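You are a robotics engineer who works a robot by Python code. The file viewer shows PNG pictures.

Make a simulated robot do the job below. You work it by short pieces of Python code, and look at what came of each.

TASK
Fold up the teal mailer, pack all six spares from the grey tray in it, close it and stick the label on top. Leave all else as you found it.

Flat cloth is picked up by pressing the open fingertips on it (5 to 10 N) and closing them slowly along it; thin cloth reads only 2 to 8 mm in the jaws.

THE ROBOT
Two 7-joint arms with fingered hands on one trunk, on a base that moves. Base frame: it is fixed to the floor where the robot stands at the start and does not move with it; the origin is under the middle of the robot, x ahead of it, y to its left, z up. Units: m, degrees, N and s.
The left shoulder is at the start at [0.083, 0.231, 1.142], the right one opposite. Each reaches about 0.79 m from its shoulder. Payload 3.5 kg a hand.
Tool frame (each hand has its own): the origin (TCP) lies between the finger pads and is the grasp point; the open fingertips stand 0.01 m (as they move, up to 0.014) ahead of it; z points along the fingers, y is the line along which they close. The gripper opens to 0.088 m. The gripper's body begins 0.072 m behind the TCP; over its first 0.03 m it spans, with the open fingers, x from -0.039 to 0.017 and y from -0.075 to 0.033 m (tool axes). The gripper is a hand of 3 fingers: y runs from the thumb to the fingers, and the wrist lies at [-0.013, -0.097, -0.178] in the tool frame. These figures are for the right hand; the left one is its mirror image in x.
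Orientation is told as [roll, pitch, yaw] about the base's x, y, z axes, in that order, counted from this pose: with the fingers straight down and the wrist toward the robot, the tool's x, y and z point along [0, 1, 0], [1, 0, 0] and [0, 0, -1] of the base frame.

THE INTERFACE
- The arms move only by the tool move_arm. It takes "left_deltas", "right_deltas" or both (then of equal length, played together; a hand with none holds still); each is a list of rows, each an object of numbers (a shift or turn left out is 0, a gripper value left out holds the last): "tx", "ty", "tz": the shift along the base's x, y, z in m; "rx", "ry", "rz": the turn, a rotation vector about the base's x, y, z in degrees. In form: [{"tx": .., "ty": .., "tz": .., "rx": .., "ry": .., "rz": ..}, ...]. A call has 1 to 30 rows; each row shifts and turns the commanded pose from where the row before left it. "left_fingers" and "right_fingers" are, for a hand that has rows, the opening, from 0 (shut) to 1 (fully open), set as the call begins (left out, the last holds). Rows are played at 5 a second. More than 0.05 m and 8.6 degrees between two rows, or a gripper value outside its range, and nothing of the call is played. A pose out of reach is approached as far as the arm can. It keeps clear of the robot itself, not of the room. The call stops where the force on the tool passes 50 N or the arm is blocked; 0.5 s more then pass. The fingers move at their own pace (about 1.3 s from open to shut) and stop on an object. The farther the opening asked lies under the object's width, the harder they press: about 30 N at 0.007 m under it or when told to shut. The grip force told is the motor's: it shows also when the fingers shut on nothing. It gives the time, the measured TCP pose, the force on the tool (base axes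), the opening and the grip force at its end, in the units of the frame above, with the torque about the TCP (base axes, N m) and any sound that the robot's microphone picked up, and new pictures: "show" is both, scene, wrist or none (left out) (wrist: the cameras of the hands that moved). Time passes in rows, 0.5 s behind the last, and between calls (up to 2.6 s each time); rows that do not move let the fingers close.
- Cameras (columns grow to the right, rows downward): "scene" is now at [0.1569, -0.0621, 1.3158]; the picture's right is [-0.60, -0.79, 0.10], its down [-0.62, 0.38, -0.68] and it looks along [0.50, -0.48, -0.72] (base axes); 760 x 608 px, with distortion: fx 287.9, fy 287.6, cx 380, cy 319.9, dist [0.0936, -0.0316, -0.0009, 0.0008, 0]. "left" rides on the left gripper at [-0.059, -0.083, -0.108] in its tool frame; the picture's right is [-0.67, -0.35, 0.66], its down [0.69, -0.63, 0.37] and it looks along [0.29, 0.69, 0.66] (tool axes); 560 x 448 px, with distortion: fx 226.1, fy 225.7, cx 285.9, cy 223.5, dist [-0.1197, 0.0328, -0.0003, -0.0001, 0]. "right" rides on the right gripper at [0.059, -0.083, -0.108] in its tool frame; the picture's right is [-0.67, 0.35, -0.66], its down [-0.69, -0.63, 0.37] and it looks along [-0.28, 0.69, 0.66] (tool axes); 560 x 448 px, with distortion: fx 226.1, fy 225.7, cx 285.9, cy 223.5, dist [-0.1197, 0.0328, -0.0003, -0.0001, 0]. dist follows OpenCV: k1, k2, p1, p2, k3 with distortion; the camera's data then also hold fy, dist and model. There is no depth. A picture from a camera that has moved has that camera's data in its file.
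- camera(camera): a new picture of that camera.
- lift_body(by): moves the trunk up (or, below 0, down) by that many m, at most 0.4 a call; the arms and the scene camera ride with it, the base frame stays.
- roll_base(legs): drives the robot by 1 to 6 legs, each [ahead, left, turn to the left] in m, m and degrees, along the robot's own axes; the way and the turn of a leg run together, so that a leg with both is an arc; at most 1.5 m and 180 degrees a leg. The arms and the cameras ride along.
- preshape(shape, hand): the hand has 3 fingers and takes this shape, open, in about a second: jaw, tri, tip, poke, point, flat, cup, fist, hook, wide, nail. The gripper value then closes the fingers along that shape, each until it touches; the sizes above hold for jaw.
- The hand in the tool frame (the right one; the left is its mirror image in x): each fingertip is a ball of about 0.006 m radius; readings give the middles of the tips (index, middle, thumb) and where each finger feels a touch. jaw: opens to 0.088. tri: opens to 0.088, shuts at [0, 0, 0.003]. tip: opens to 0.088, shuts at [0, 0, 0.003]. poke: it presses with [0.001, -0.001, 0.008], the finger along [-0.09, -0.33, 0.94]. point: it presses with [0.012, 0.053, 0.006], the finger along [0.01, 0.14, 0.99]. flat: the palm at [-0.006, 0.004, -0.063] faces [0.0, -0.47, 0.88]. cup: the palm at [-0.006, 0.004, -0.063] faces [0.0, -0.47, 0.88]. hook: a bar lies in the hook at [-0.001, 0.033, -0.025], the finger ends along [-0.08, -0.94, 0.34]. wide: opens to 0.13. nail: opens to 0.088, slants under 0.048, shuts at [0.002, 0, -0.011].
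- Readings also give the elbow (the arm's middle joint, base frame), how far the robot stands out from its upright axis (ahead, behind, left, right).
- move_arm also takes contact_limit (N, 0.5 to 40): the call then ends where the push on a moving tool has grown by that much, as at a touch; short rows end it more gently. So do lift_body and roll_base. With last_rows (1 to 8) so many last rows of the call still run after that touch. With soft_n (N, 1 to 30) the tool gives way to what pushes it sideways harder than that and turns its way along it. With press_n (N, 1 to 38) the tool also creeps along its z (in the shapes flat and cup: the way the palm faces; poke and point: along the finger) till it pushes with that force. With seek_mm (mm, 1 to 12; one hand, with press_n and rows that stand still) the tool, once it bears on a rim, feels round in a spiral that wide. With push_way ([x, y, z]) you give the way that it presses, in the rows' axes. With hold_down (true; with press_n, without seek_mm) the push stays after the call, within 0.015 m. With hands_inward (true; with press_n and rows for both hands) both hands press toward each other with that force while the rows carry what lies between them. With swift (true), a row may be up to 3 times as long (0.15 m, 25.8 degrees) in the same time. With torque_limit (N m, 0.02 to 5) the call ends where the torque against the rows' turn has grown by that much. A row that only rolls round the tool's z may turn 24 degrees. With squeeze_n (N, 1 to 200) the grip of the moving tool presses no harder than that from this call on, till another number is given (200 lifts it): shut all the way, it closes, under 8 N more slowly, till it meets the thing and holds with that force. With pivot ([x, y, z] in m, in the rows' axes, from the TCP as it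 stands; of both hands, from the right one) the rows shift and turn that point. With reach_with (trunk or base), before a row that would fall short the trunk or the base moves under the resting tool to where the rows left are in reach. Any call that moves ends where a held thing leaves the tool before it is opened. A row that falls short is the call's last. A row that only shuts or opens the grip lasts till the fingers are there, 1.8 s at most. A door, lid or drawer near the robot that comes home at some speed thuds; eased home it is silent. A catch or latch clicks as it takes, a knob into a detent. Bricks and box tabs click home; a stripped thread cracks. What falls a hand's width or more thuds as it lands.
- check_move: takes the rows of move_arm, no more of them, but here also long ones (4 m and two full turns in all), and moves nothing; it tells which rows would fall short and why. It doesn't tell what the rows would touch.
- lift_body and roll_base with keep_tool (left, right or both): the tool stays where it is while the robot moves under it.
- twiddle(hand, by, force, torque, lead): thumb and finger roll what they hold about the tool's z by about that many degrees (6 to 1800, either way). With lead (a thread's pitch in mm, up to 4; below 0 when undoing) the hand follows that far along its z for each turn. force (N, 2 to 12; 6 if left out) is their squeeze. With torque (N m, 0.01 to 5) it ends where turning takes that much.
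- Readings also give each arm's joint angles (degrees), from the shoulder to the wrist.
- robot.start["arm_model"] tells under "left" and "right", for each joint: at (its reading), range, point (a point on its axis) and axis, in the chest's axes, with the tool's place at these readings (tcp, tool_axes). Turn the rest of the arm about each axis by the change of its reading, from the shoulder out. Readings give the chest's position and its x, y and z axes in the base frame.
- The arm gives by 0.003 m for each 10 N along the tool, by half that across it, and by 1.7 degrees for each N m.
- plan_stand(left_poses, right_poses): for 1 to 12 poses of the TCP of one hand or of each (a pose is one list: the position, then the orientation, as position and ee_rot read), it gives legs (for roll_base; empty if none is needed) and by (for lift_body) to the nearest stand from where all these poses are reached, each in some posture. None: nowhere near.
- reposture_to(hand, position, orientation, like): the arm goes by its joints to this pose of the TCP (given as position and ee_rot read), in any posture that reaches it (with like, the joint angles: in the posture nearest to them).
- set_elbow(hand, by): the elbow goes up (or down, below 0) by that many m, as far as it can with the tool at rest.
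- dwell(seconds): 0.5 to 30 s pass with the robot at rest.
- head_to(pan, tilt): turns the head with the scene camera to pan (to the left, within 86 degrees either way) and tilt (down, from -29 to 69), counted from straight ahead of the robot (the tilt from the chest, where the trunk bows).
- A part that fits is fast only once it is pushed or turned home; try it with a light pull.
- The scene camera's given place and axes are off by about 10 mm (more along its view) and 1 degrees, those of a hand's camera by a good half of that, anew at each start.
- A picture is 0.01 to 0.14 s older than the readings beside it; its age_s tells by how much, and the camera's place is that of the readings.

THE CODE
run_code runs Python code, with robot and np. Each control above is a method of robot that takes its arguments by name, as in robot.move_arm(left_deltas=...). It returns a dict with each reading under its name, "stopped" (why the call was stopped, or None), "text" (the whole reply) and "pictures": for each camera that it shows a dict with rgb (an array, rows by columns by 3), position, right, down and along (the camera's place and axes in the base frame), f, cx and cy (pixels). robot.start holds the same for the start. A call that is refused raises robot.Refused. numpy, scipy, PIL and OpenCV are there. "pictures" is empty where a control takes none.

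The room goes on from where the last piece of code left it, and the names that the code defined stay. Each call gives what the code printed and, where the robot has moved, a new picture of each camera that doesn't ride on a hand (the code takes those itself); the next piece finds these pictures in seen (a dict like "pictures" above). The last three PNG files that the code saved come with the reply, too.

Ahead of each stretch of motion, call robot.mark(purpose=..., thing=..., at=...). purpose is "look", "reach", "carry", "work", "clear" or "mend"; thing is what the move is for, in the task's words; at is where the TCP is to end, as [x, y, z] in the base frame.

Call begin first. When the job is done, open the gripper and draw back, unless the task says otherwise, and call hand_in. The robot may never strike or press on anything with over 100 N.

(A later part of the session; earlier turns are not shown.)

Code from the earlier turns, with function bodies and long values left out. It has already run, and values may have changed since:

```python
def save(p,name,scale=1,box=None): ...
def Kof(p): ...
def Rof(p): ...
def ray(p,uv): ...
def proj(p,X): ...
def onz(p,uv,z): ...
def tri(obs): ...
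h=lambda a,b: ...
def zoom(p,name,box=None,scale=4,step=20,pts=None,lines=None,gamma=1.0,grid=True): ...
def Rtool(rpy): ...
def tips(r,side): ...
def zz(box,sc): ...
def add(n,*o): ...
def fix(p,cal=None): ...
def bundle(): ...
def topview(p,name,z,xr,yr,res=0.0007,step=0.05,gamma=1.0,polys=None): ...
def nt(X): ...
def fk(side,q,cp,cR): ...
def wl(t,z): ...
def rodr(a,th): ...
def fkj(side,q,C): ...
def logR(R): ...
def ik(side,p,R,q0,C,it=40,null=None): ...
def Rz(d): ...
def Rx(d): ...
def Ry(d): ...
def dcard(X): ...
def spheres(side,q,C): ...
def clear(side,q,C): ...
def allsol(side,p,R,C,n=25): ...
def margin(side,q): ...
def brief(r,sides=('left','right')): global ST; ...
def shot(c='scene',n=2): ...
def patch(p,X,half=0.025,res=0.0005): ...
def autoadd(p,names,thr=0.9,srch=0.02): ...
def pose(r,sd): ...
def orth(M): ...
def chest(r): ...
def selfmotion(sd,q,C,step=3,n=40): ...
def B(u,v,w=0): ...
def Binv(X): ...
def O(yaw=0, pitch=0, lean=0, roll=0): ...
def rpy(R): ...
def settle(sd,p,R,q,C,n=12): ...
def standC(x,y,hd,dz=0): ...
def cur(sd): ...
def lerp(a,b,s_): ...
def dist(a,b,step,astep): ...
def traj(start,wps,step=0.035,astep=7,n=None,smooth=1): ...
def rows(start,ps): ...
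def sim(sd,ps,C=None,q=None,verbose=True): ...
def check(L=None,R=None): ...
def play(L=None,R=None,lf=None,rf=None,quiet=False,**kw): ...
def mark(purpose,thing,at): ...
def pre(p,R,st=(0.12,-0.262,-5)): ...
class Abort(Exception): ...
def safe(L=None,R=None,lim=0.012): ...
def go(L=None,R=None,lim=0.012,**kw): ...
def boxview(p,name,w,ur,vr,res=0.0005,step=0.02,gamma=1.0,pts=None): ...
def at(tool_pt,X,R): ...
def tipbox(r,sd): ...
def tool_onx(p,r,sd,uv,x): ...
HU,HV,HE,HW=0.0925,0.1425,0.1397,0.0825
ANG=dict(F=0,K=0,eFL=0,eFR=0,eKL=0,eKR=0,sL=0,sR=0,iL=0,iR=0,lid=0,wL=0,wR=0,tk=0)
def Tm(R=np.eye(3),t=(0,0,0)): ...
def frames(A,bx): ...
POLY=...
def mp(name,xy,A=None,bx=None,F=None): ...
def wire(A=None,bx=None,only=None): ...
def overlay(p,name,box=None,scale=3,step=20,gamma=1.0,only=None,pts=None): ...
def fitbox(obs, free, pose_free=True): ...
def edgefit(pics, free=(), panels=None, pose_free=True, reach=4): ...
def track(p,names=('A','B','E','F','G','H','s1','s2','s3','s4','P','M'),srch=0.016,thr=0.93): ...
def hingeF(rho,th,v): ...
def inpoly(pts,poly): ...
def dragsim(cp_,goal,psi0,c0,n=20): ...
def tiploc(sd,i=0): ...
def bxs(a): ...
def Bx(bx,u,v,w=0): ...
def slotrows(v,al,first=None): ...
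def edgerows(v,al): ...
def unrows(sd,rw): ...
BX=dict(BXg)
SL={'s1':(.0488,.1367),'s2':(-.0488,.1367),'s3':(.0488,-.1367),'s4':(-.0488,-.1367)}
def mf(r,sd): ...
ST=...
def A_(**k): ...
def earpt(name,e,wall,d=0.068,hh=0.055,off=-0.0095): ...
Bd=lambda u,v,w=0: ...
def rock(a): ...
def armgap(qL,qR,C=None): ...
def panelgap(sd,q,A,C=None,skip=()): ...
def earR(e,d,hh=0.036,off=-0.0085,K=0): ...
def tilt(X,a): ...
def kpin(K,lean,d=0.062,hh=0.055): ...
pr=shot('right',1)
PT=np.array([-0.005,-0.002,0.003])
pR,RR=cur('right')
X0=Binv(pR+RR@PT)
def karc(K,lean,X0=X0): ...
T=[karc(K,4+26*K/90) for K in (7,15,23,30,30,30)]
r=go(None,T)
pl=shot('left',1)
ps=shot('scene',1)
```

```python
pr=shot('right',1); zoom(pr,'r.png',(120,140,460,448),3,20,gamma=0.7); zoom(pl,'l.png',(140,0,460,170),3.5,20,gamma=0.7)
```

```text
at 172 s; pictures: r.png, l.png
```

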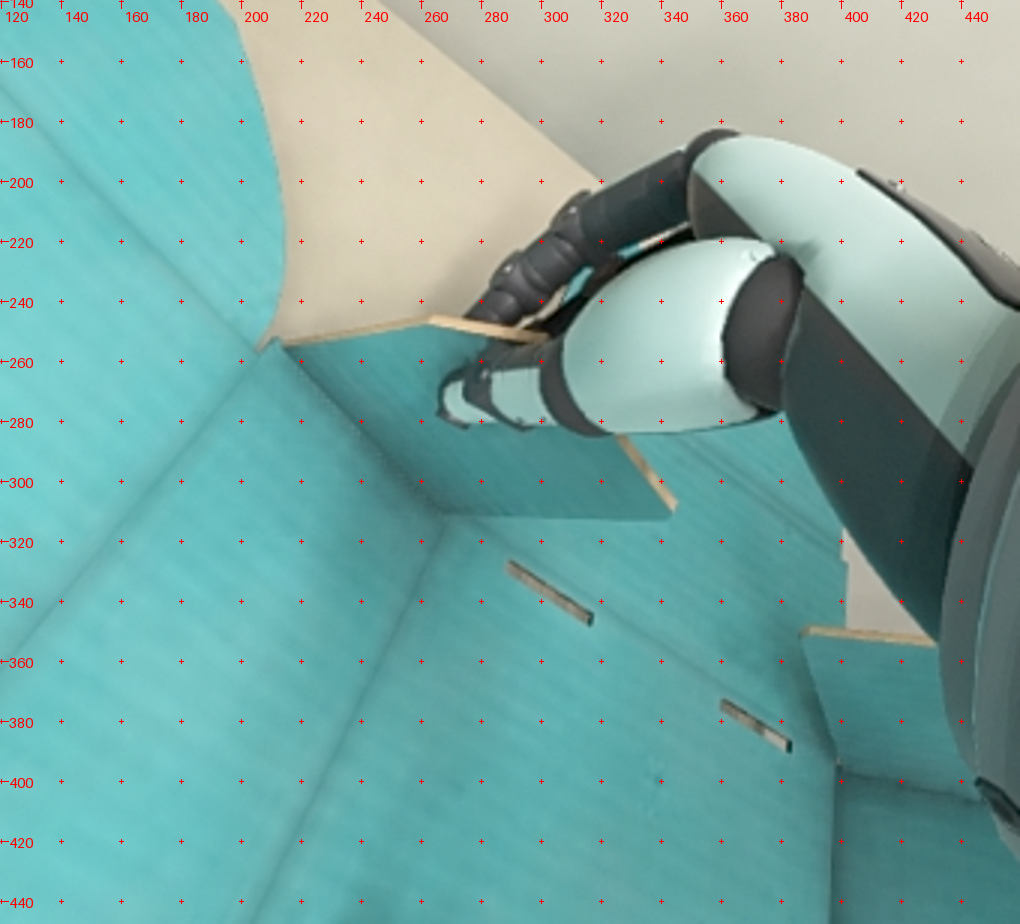

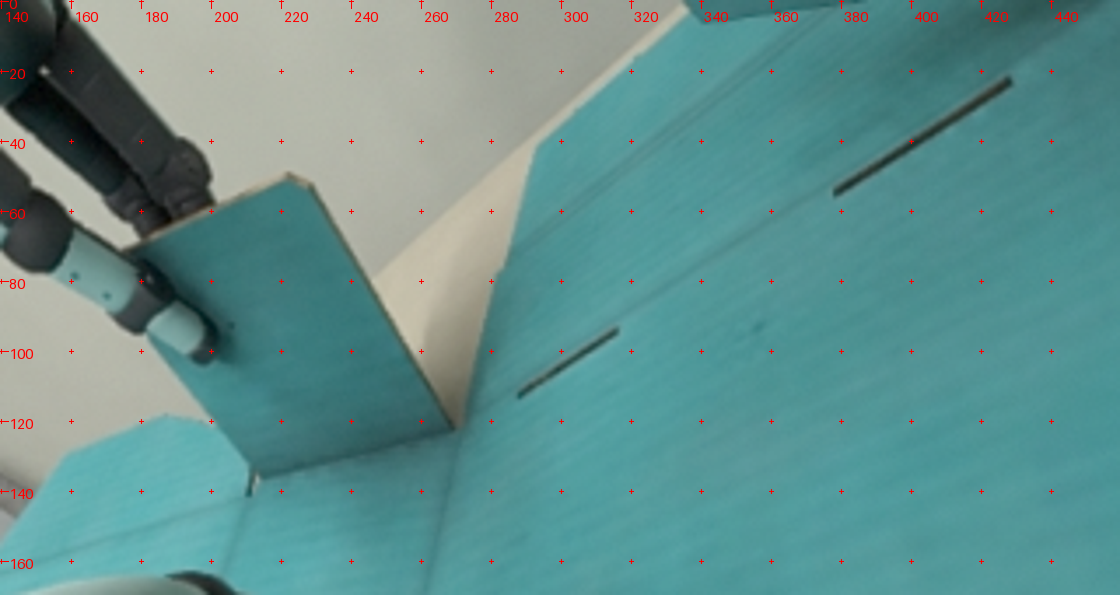

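```python
print(SL)
obs=[(pr,'base',(0.0488,-0.1367),(302.5,337)),(pr,'base',(-0.0488,-0.1367),(371.5,381)),(pl,'base',(0.0488,-0.1367),(302,103)),(pl,'base',(-0.0488,-0.1367),(403,39)),
 (pr,'eKR',(0.064,0.076),(263,248)),(pl,'eKR',(0.0,0.0795),(212,135)),(pl,'eKR',(0.0,0.003),(268,122)),(pr,'eKR',(0.0,0.0795),(213,254)),(pr,'eKR',(0.0,0.003),(268,311)),(pl,'eKR',(0.0885,0.064),(173,72)),
 (ps,'iL',(0.082,0.0853),(269.5,389.5)),(ps,'tk',(0.07,0.12),(281,171.5)),(ps,'wL',(0.074,-0.146),(261,217.5))]
fitbox(obs,['K','eKR','lid'])
F_=frames(ANG,BX)['eKR']; print(((tips(ST,'right')-F_[:3,3])@F_[:3,:3]).round(4)); print(nt(BX['c']))
```

```text
{'s1': (0.0488, 0.1367), 's2': (-0.0488, 0.1367), 's3': (0.0488, -0.1367), 's4': (-0.0488, -0.1367)}
{'K': 20.8, 'eKR': 95.8, 'lid': -1.9} {'c': array([ 0.4466, -0.4179,  0.852 ]), 'psi': np.float64(11.302628113931732)} res [0.6 0.4 0.5 1.2 1.3 3.2 1.4 1.8 1.8 2.7 0.2 0.8 0.2]
[[ 0.0598  0.0622 -0.0153]
 [ 0.0573  0.0465 -0.0072]
 [ 0.0612  0.0565  0.002 ]]
[ 0.371 -0.486  0.852]
at 172 s; pictures: none, as the robot has not moved
```

```python
mark('work','mailer base (hold it down)',cur('left')[0])
r=robot.move_arm(left_deltas=[{'tx':0},{'tx':0},{'tx':0}],press_n=32,push_way=[0,0,-1],hold_down=True); brief(r,['left'])
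def karc2(K0):
    pR,RR=cur('right'); X=Binv(pR+RR@PT); 
    return lambda K,lean: karc(K-K0,lean,X)
f=karc2(21)
T=[f(K,l) for K,l in ((29,14),(37,16),(45,18),(53,20),(61,22),(61,22),(61,22))]
mark('work','back wall of the mailer (fold it up)',f(90,30)[0])
r=go(None,T); print(tipbox(r,'right'),r['right_fingertips'],mf(r,'right'),mf(r,'left'))
pl=shot('left',1); ps=shot('scene',1); pr=shot('right',1); ANG['K']=61; overlay(pl,'l.png',(60,0,460,300),2.5,20);  overlay(ps,'s.png',(200,40,560,420),2.5,20); overlay(pr,'r.png',(120,140,460,448),3,20,gamma=0.7)
```

```text
t 172.7 stopped: None
  left [0.4671, -0.3819, 0.8608] [-0.3, -1.8, -43.1] F [-5.1, -0.7, 32.5] T [0.02, -0.11, -0.42] gap 0.0795 0.0 jaw
    q [51.7, 3.2, -53.5, 67.6, 46.7, -64.1, 36.4] elb [0.2334, -0.0689, 1.0492] {'wall': 0.389, 'card': 0.222, 'table': 0.053, 'back': 0.608}
  >> left_mean force: [-5.98, -0.19, 29.67]
  >> left_still pressing with: 32
  >> left_touch: [-, [0.0092, 0.0527, 0.0085], [-0.0017, -0.0549, 0.0059]]
  >> right_mean force: [6.15, -0.3, -1.82]
  >> right_touch: [-, [-0.0102, 0.0041, 0.007], [-0.0006, 0.0006, 0.003]]
  >> left joints allow a turn about the tool's z of: [50.0, -40.0]
sim right 7 rows err 0.000 margin 27 {'wall': 0.223, 'card': 0.38, 'table': 0.117, 'back': 0.492} [  31.    4.   -0.   91.    7. -116.  126.] [ 0.18 -0.51  0.99]
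t 174.8 stopped: None
  right [0.5363, -0.5327, 0.9312] [22.3, 0.0, -78.5] F [4.1, 1.4, 3.2] T [-0.14, -0.11, 0.13] gap 0.0002 22.1 jaw
    q [32.8, 19.9, -17.0, 92.0, 31.9, -126.8, 148.1] elb [0.1965, -0.5794, 1.0068] {'wall': 0.197, 'card': 0.391, 'table': 0.122, 'back': 0.559}
  >> left_mean force: [-5.75, 1.37, 32.03]
  >> left_still pressing with: 32
  >> left_touch: [-, [0.0099, 0.0524, 0.0093], [-0.0027, -0.0539, 0.0061]]
  >> right_mean force: [5.11, 0.69, 2.62]
  >> right_touch: [-, [-0.0102, 0.0031, 0.0075], [-0.0001, 0.001, 0.0029]]
  >> right joints allow a turn about the tool's z of: [80.0, -360.0]
    box right [ 0.0655 -0.1302  0.0792] miss mm [-0.1  2.4  0.4]
[[0.0707, -0.1458, 0.0797], [0.0588, -0.1367, 0.0698], [0.0674, -0.127, 0.0764]] [[0.0049, 0.0157, 0.0015], [-0.0098, 0.0065, 0.0061], [0.0007, -0.0031, 0.0033]] [ 5.15 -0.32  2.62] [-5.37  2.47 32.03]
at 175 s; pictures: scene, l.png, s.png, r.png
```

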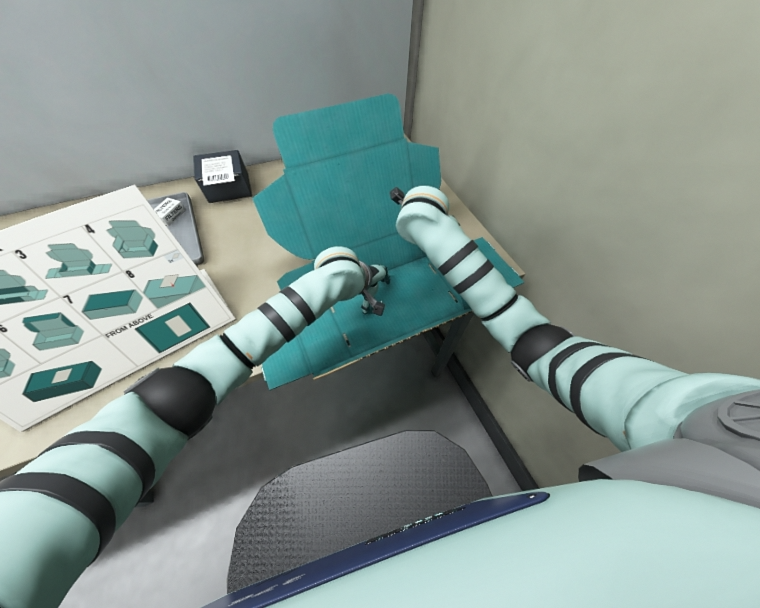

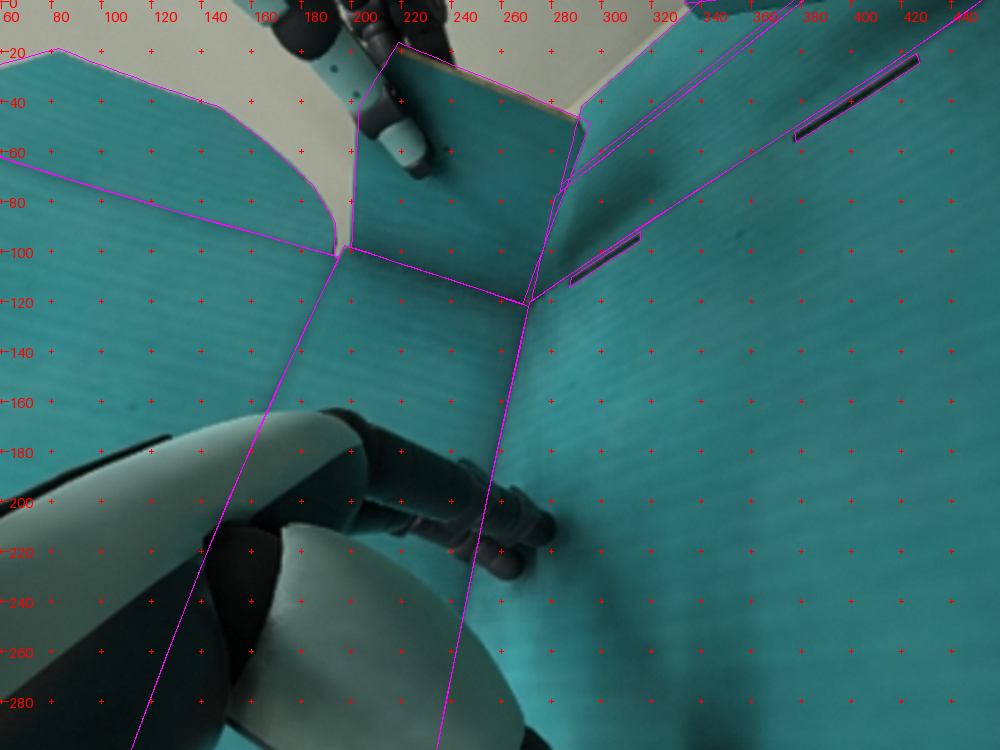

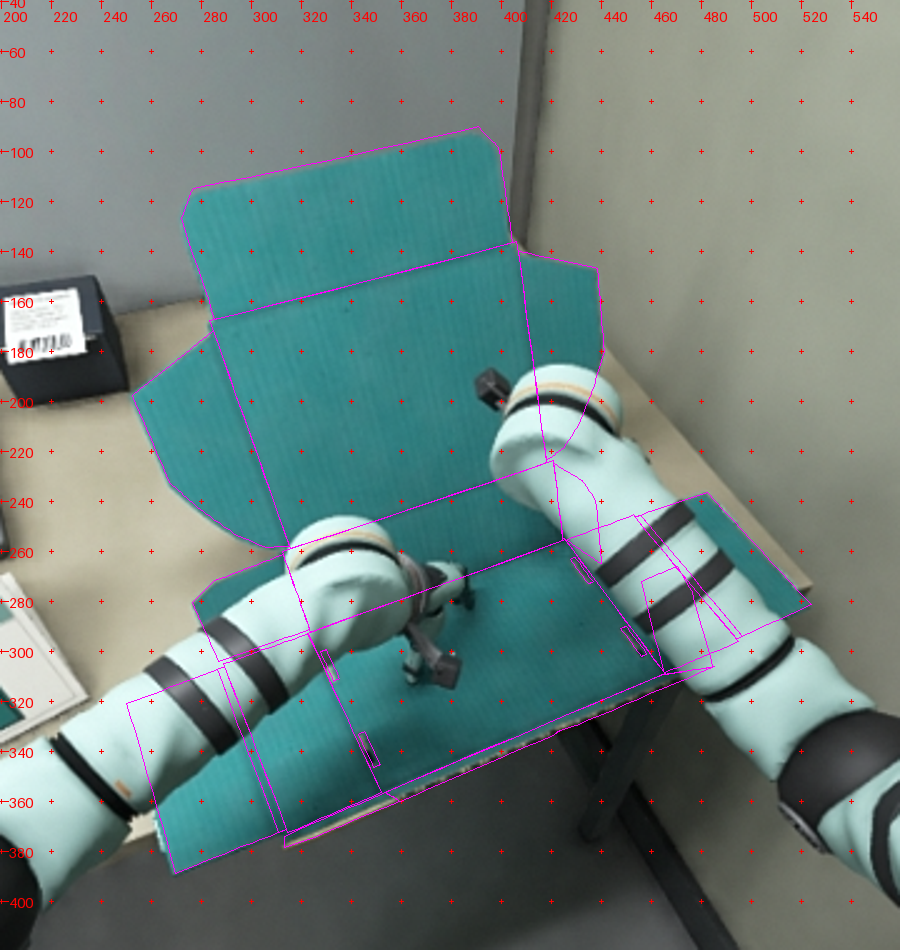

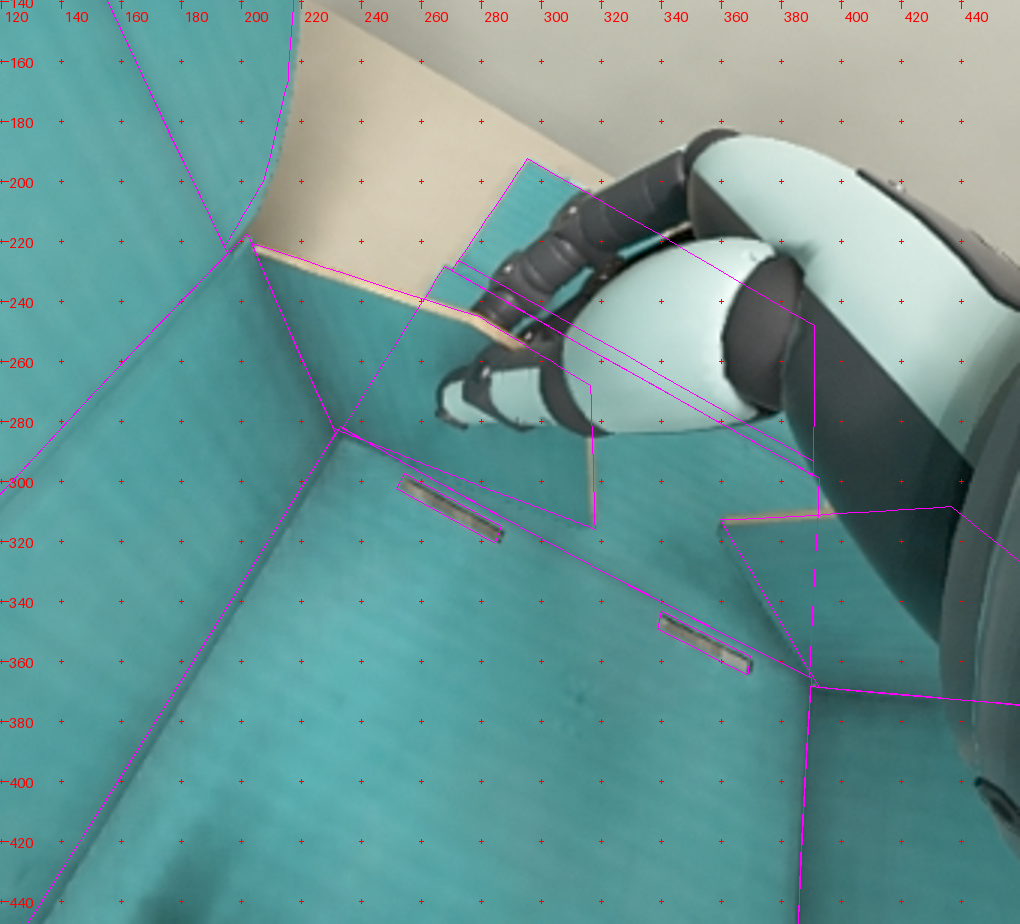

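```python
ANG['lid']=-1
f=karc2(61)
T=[f(K,l) for K,l in ((68,24),(75,26),(82,28),(89,30),(89,30),(89,30))]
mark('work','back wall of the mailer (fold it up)',T[-1][0])
r=go(None,T,squeeze_n=30,rf=0); print(tipbox(r,'right'),r['right_fingertips'],mf(r,'right'),mf(r,'left'))
pl=shot('left',1); ps=shot('scene',1); pr=shot('right',1); ANG['K']=89; overlay(pl,'l.png',(60,0,460,300),2.5,20);  overlay(ps,'s.png',(200,40,560,420),2.5,20); overlay(pr,'r.png',(120,140,460,448),3,20,gamma=0.7)
```

```text
sim right 6 rows err 0.000 margin 26 {'wall': 0.203, 'card': 0.391, 'table': 0.091, 'back': 0.568} [  20.    9.   -7.  100.    7. -108.  133.] [ 0.13 -0.54  0.96]
t 176.9 stopped: None
  right [0.5037, -0.5399, 0.9098] [29.6, 0.1, -78.7] F [2.8, 2.8, 4.0] T [-0.2, -0.17, 0.1] gap 0.0002 29.9 jaw
    q [23.1, 23.3, -20.5, 101.5, 25.2, -118.4, 151.8] elb [0.1496, -0.6072, 0.9858] {'wall': 0.18, 'card': 0.397, 'table': 0.097, 'back': 0.609}
  >> left_mean force: [-3.0, 0.44, 30.85]
  >> left_still pressing with: 32
  >> left_touch: [-, [0.0098, 0.0534, 0.0092], [-0.0031, -0.0539, 0.0062]]
  >> right_mean force: [2.45, 2.44, 4.78]
  >> right_touch: [[0.0045, 0.0047, 0.0007], [-0.0089, 0.0043, 0.007], [-0.0001, 0.0011, 0.0034]]
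  >> right joints allow a turn about the tool's z of: [60.0, -360.0]
    box right [ 0.0321 -0.1308  0.0578] miss mm [-0.6 -0.8  1.4]
[[0.0364, -0.1397, 0.0602], [0.0266, -0.1373, 0.0476], [0.0332, -0.1295, 0.0552]] [[0.0049, 0.0089, 0.0], [-0.0098, 0.0065, 0.0061], [-0.0004, -0.0013, 0.0028]] [2.88 1.91 4.78] [-2.86  1.02 30.85]
at 177 s; pictures: scene, l.png, s.png, r.png
```

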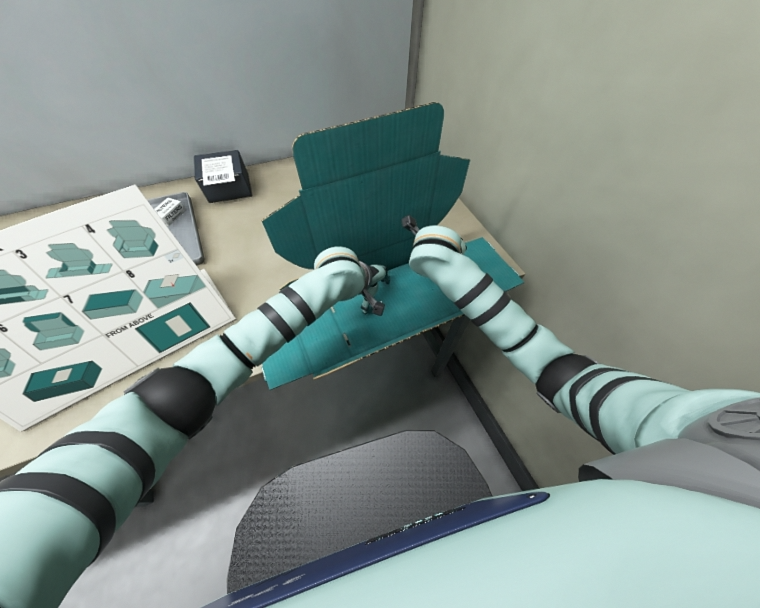

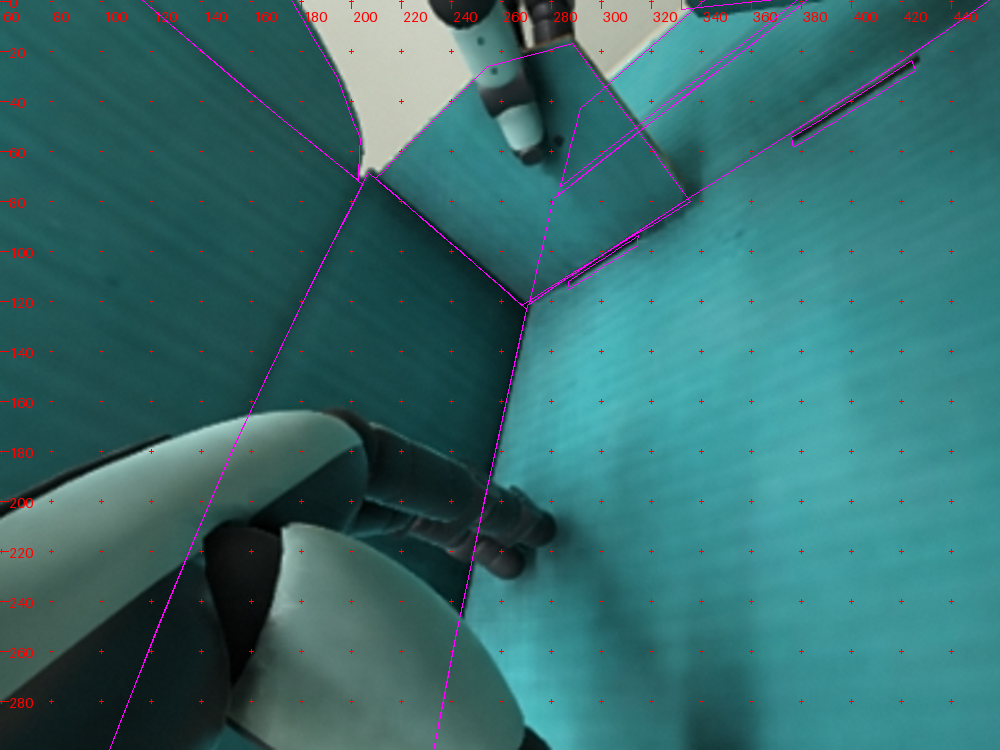

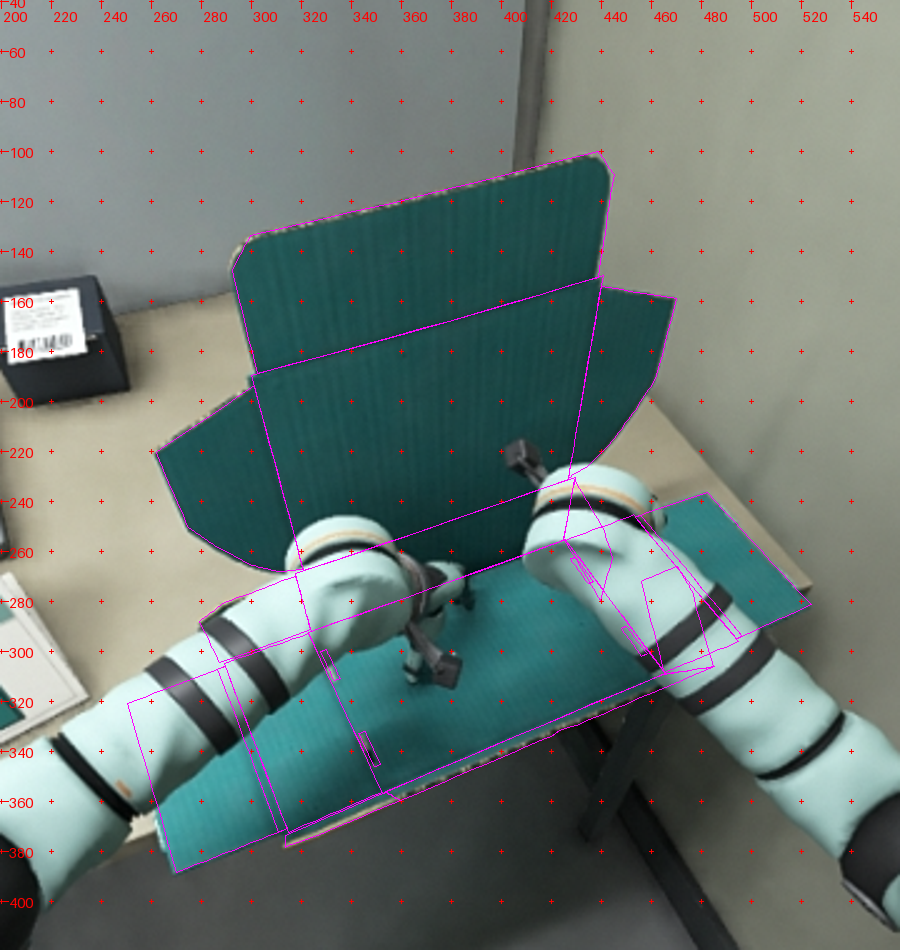

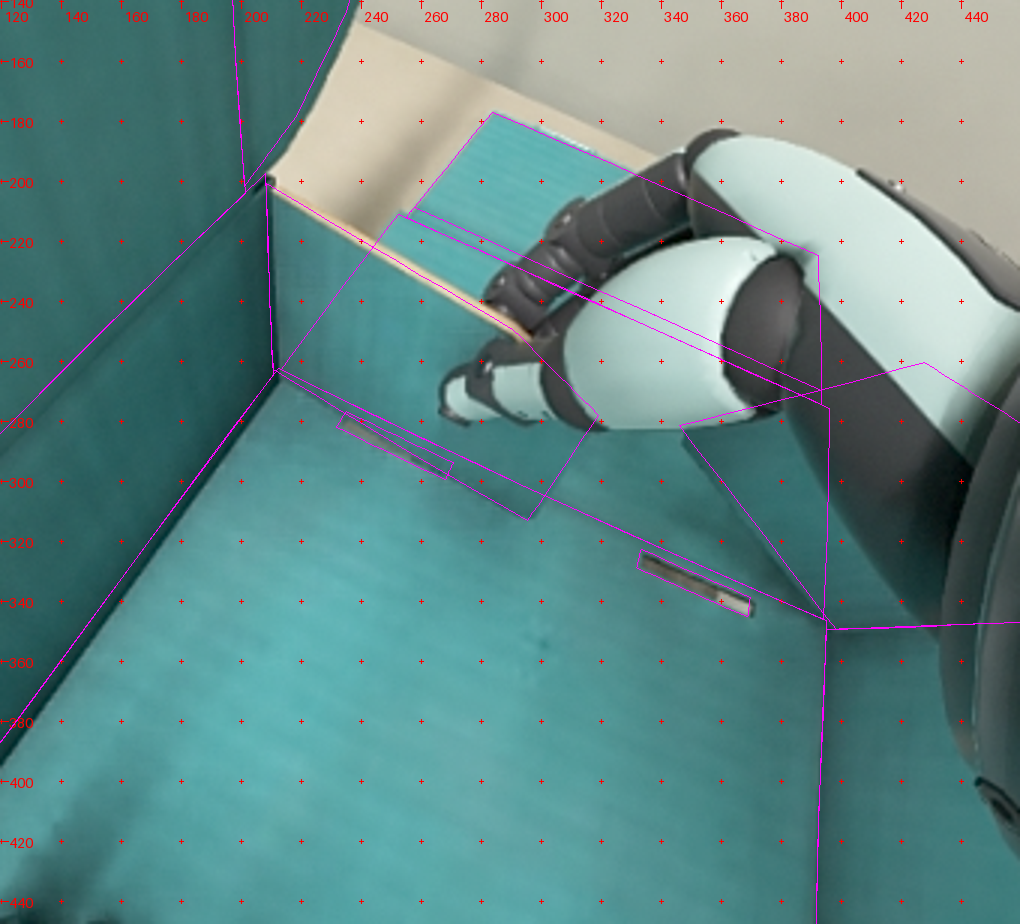

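```python
d=Bd(0,-0.006,0)
mark('work','right back ear of the mailer (hold wall and base down)',cur('right')[0]+d)
r=robot.move_arm(right_deltas=[{'tx':float(d[0]),'ty':float(d[1])},{'tz':-0.002},{'tx':0},{'tx':0},{'tx':0},{'tx':0}],press_n=18,push_way=[0,0,-1],hold_down=True); brief(r); print(tipbox(r,'right'),r['right_fingertips'],mf(r,'right'),mf(r,'left'))
pl=shot('left',1); pr=shot('right',1); ANG.update(K=91,eKR=90,lid=0); overlay(pl,'l.png',(160,0,460,200),3.5,20); overlay(pr,'r.png',(120,140,460,448),3,20,gamma=0.7)
```

```text
t 179.1 stopped: None
  left [0.4654, -0.3802, 0.8602] [-0.2, -1.6, -42.9] F [2.0, -1.7, 31.6] T [0.02, -0.1, -0.3] gap 0.0783 0.0 jaw
    q [51.9, 3.0, -53.4, 66.9, 46.8, -64.2, 36.4] elb [0.2406, -0.0669, 1.0499] {'wall': 0.391, 'card': 0.223, 'table': 0.053, 'back': 0.608}
  right [0.5033, -0.5449, 0.9041] [29.8, -0.3, -78.7] F [0.0, 1.9, 16.2] T [-0.25, -0.1, 0.16] gap 0.0002 30.1 jaw
    q [22.6, 24.2, -20.7, 100.7, 24.7, -116.3, 151.3] elb [0.1488, -0.6115, 0.9887] {'wall': 0.176, 'card': 0.4, 'table': 0.09, 'back': 0.609}
  >> left_mean force: [0.43, -0.48, 30.32]
  >> left_still pressing with: 32
  >> left_touch: [-, [0.0094, 0.0533, 0.01], [-0.003, -0.0544, 0.0054]]
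  >> right_mean force: [-0.63, 2.93, 14.98]
  >> right_still pressing with: 18
  >> right_touch: [[0.0045, 0.0039, -0.0002], [-0.0094, 0.0037, 0.0061], [-0.0016, 0.0011, 0.0027]]
  >> right joints allow a turn about the tool's z of: [60.0, -360.0]
[[0.035, -0.1445, 0.0546], [0.0259, -0.1416, 0.0423], [0.0313, -0.1335, 0.0489]] [[0.0049, 0.0089, 0.0], [-0.0091, 0.0059, 0.0061], [-0.0011, -0.0022, 0.0031]] [-0.04  3.   14.98] [ 0.33 -0.55 30.32]
at 180 s; pictures: scene, l.png, r.png
```

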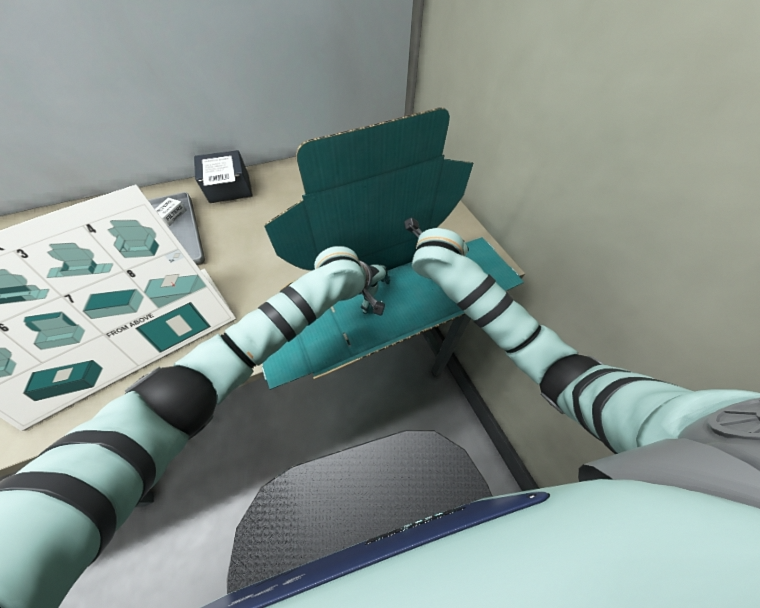

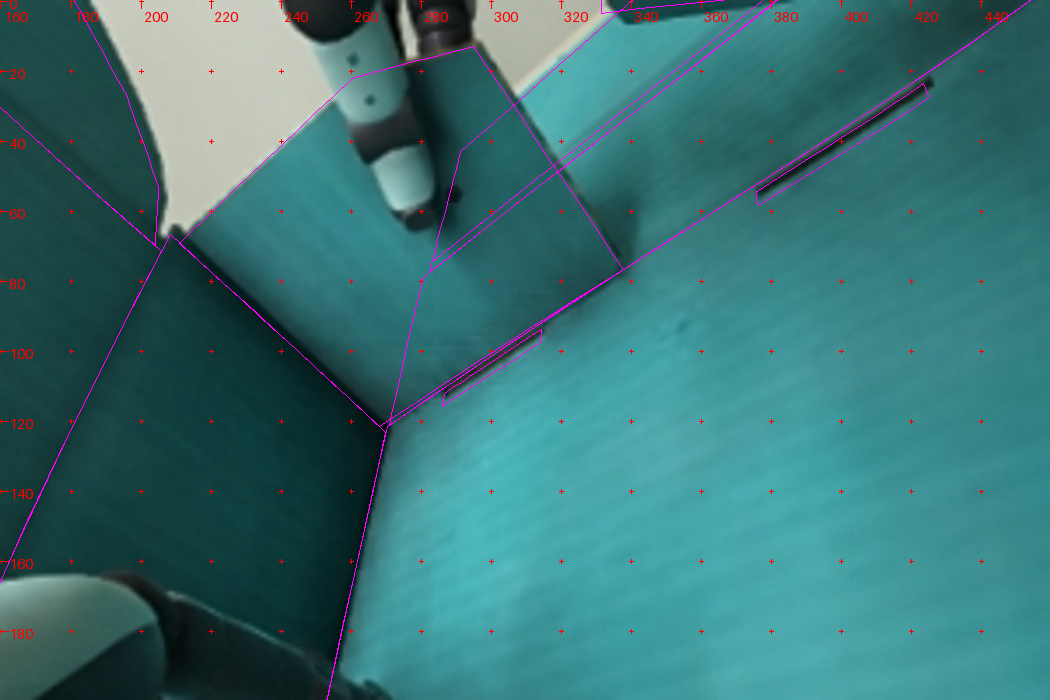

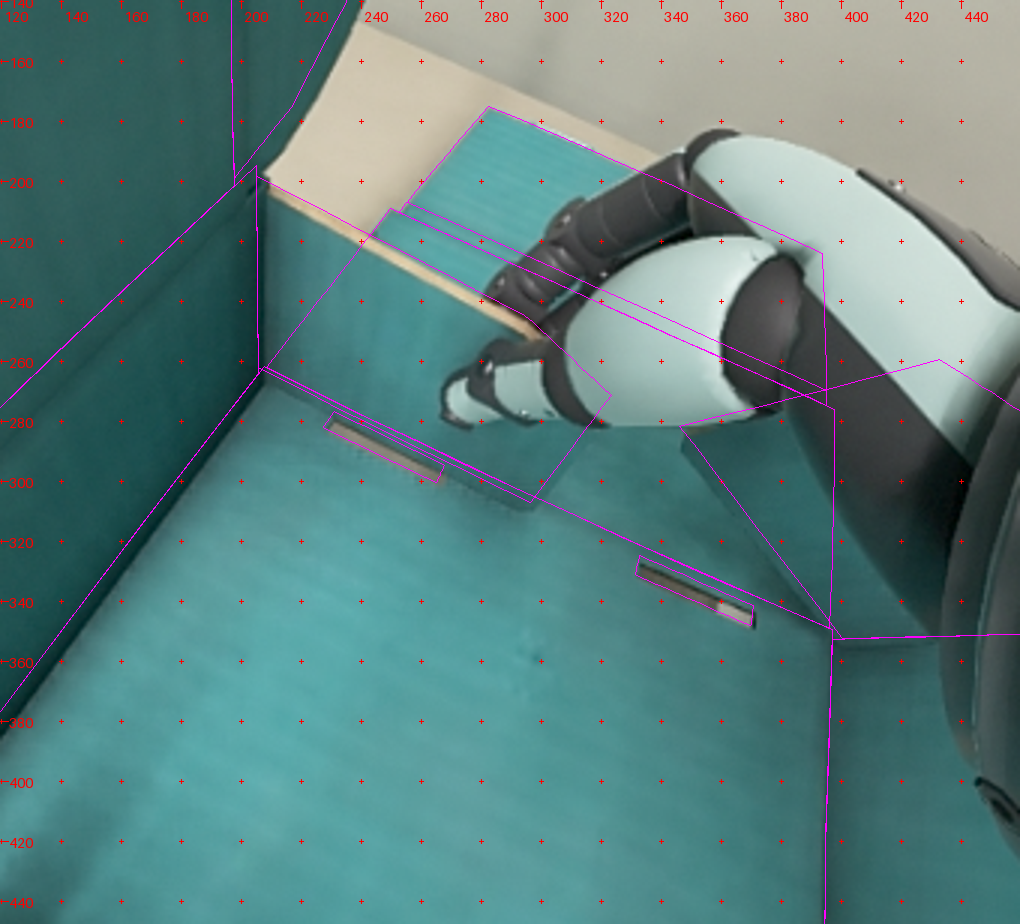

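```python
import cv2
ANG['K']=92.3
def handloc(sd,o=1.0):
    sx=1 if sd=='right' else -1; S=[]; N=[]
    yt=0.006+0.0437*o
    for nm,x,xk in (('index',0.0052,0.008),('middle',-0.0092,-0.012)):
        P0=np.array([x,yt,0.0025]); P2=np.array([xk,0.033,-0.058]); P1=(P0+P2)/2+np.array([0,0.003+0.010*(1-o),0])
        for s in np.linspace(0,1,13):
            p=(1-s)**2*P0+2*s*(1-s)*P1+s*s*P2; S.append([*p,0.006+0.003*min(1,s*2.5)]); N.append(nm+'%.0f'%(s*60))
    P0=np.array([0,-yt,0.002]); P2=np.array([0,-0.022,-0.066]); P1=(P0+P2)/2+np.array([0,-0.004-0.012*(1-o),0])
    for s in np.linspace(0,1,13):
        p=(1-s)**2*P0+2*s*(1-s)*P1+s*s*P2; S.append([*p,0.006+0.008*s]); N.append('thumb%.0f'%(s*60))
    for nm,l,rad in (('knuck',[-0.003,0.02,-0.072],0.019),('palm',[-0.005,0.0,-0.083],0.02),('palm2',[-0.008,-0.022,-0.094],0.024),('body',[-0.013,-0.05,-0.118],0.04),('flange',[-0.013,-0.07,-0.145],0.046),('cam',[0.059,-0.09,-0.116],0.026),('wrist',[-0.013,-0.097,-0.178],0.05)):
        S.append([*l,rad]); N.append(nm)
    S=np.array(S); S[:,0]*=sx; return S,N
def hgap(sd,P,o=1.0,A=None,lim=0.012,skip=(),bx=None,only=None):
    S,N=handloc(sd,o); X=P[0]+S[:,:3]@P[1].T; F=frames(A or ANG,bx or BX); out={}
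    for k in (only or POLY):
        if k in skip: continue
        Y=(X-F[k][:3,3])@F[k][:3,:3]; Pl=(np.array(POLY[k])*1000).astype(np.float32)
        d=np.array([np.hypot(max(0,-cv2.pointPolygonTest(Pl,(float(y[0]*1000),float(y[1]*1000)),True))/1000,y[2]+0.0012) for y in Y])-S[:,3]-0.0012
        if d.min()<lim: out[k]=(round(float(d.min()*1000),1),N[int(d.argmin())])
    return out
def pushang(sd,P,name,a0,o=1.0,A=None,amax=182,panels=None):
    # smallest angle >= a0 at which the panel is clear of the hand
    A=dict(A or ANG)
    for a in np.arange(a0,amax,1.0):
        A[name]=a; g=hgap(sd,P,o,A,lim=0.0,only=panels or [name])
        if not g: return a
    return None
LF=np.array([0.002,0.0496,0.0024])
def earL(name,e,d,hh,off=-0.0085,A=None):
    sg=1 if name in('eFL','eKR') else -1; A=dict(A or ANG); A[name]=e
    return mp(name,np.array([[d,sg*hh,off]]),A=A)[0]
c0=cur('left')
W1=[(c0[0]+[0,0,0.03],c0[1]),at(LF,B(0.05,0.14,0.09),O(-42,10)),at(LF,B(0.085,0.228,0.102),O(-32,12)),at(LF,B(0.116,0.222,0.092),O(-30,12)),at(LF,B(0.117,0.212,0.058),O(-30,12))]
T1=traj(c0,W1,step=0.035); qL=sim('left',T1)
for P in T1: print(Binv(P[0]+P[1]@LF).round(3),hgap('left',P,lim=0.02))
W2=[at(LF,earL('eKL',e,d,0.057,off),O(y,p)) for e,d,off,y,p in ((5,0.071,-0.016,-30,12),(25,0.069,-0.016,-33,11),(45,0.067,-0.015,-36,9),(65,0.065,-0.014,-40,7),(85,0.064,-0.013,-45,5),(105,0.064,-0.013,-50,5),(125,0.064,-0.013,-55,5),(145,0.065,-0.014,-58,6),(167,0.066,-0.0145,-58,8))]
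a=0;q=qL
for P in W2:
    a=pushang('left',P,'eKL',a); q=sim('left',[P],q=q,verbose=False); print(a,Binv(P[0]+P[1]@LF).round(3),hgap('left',P,A=A_(eKL=a),lim=0.02),armgap(q,ST['right_joint angles'])[0],round(margin('left',q)),round(clear('left',q,chest(ST))['card'],3))
```

```text
sim left 10 rows, err 0.000 margin 29 {'wall': 0.396, 'card': 0.12, 'table': 0.08, 'back': 0.579} [ 36.  34. -47. 104.  35. -70.  63.] [0.17 0.11 1.03]
[ 0.056 -0.     0.038] {}
[0.055 0.031 0.05 ] {}
[0.054 0.063 0.062] {}
[0.052 0.095 0.074] {}
[0.053 0.127 0.084] {}
[0.059 0.16  0.093] {}
[0.071 0.192 0.097] {'eKL': (18.6, 'middle0'), 'wL': (18.4, 'middle25')}
[0.087 0.223 0.1  ] {}
[0.113 0.221 0.088] {'eKL': (17.4, 'index0'), 'wL': (17.5, 'index60')}
[0.117 0.212 0.058] {'eKL': (4.9, 'index25')}
10.0 [0.1   0.212 0.057] {'eKL': (0.7, 'index20')} 0.209 37 0.13
29.0 [0.076 0.209 0.056] {'eKL': (0.2, 'index20')} 0.214 33 0.145
48.0 [0.053 0.198 0.055] {'eKL': (0.1, 'index20')} 0.211 31 0.163
67.0 [0.037 0.18  0.055] {'eKL': (0.1, 'index15')} 0.195 31 0.181
86.0 [0.028 0.158 0.054] {'eKL': (0.2, 'index0')} 0.175 33 0.193
104.0 [0.025 0.136 0.054] {'eKL': (0.2, 'index0')} 0.158 36 0.196
122.0 [0.03  0.114 0.055] {'eKL': (0.7, 'index0')} 0.143 41 0.195
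143.0 [0.042 0.094 0.055] {'eKL': (0.6, 'middle0')} 0.133 47 0.192
167.0 [0.061 0.079 0.056] {'K': (16.5, 'middle20'), 'eKL': (0.9, 'middle0'), 'lid': (16.6, 'middle25')} 0.127 49 0.187
at 180 s; pictures: none, as the robot has not moved
```

```python
def up(T,dz): return [(p+np.array([0,0,dz]),R) for p,R in T]
T1=up(traj(c0,W1,step=0.038),0.006)
mark('reach','left back ear of the mailer',T1[-1][0])
r=go(T1,None,lf=1.0); brief(r,['right']); print(tipbox(r,'left'),tipbox(r,'right'))
pl=shot('left',1); ps=shot('scene',1); overlay(pl,'l.png',None,2,40);  overlay(ps,'s.png',(160,60,560,420),2.5,20)
```

```text
sim left 9 rows err 0.000 margin 27 {'wall': 0.399, 'card': 0.122, 'table': 0.089, 'back': 0.579} [ 37.  34. -47. 104.  36. -71.  64.] [0.18 0.11 1.04]
t 182.1 stopped: None
  left [0.4731, -0.1701, 0.8935] [-0.1, -11.2, -18.2] F [-1.0, 3.1, 1.5] T [-0.07, -0.02, 0.12] gap 0.0813 0.2 jaw
    q [30.4, 28.8, -40.2, 103.4, 34.2, -72.7, 56.1] elb [0.1575, 0.0864, 1.0108] {'wall': 0.598, 'card': 0.113, 'table': 0.078, 'back': 0.578}
  >> left_touch: [-, [0.0062, 0.0564, -0.0102], -]
  >> right_still pressing with: 18
  >> right_touch: [[0.004, 0.0091, 0.0008], [-0.0097, 0.0079, 0.0084], [0.0016, 0.0054, 0.0016]]
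  >> left joints allow a turn about the tool's z of: [280.0, -70.0]
    box left [0.0746 0.2378 0.0415] miss mm [  0.4   3.2 -14.5]
t 182.1 stopped: None
  right [0.5042, -0.5442, 0.9025] [29.8, -0.4, -78.5] F [-3.0, 1.9, 15.9] T [-0.38, -0.08, 0.15] gap 0.0002 30.2 jaw
    q [22.3, 24.4, -20.9, 100.9, 24.4, -115.8, 151.2] elb [0.1448, -0.6126, 0.9877] {'wall': 0.176, 'card': 0.398, 'table': 0.087, 'back': 0.608}
  >> left_touch: [-, [0.0062, 0.0564, -0.0102], -]
  >> right_still pressing with: 18
  >> right_touch: [[0.004, 0.0091, 0.0008], [-0.0097, 0.0079, 0.0084], [0.0016, 0.0054, 0.0016]]
  >> left joints allow a turn about the tool's z of: [280.0, -70.0]
[[0.1142, 0.2089, 0.0489], [0.123, 0.2231, 0.0487], [0.0316, 0.2616, 0.0307]] [[0.0355, -0.1474, 0.0521], [0.0266, -0.146, 0.0392], [0.0332, -0.1381, 0.0497]]
at 182 s; pictures: scene, l.png, s.png
```

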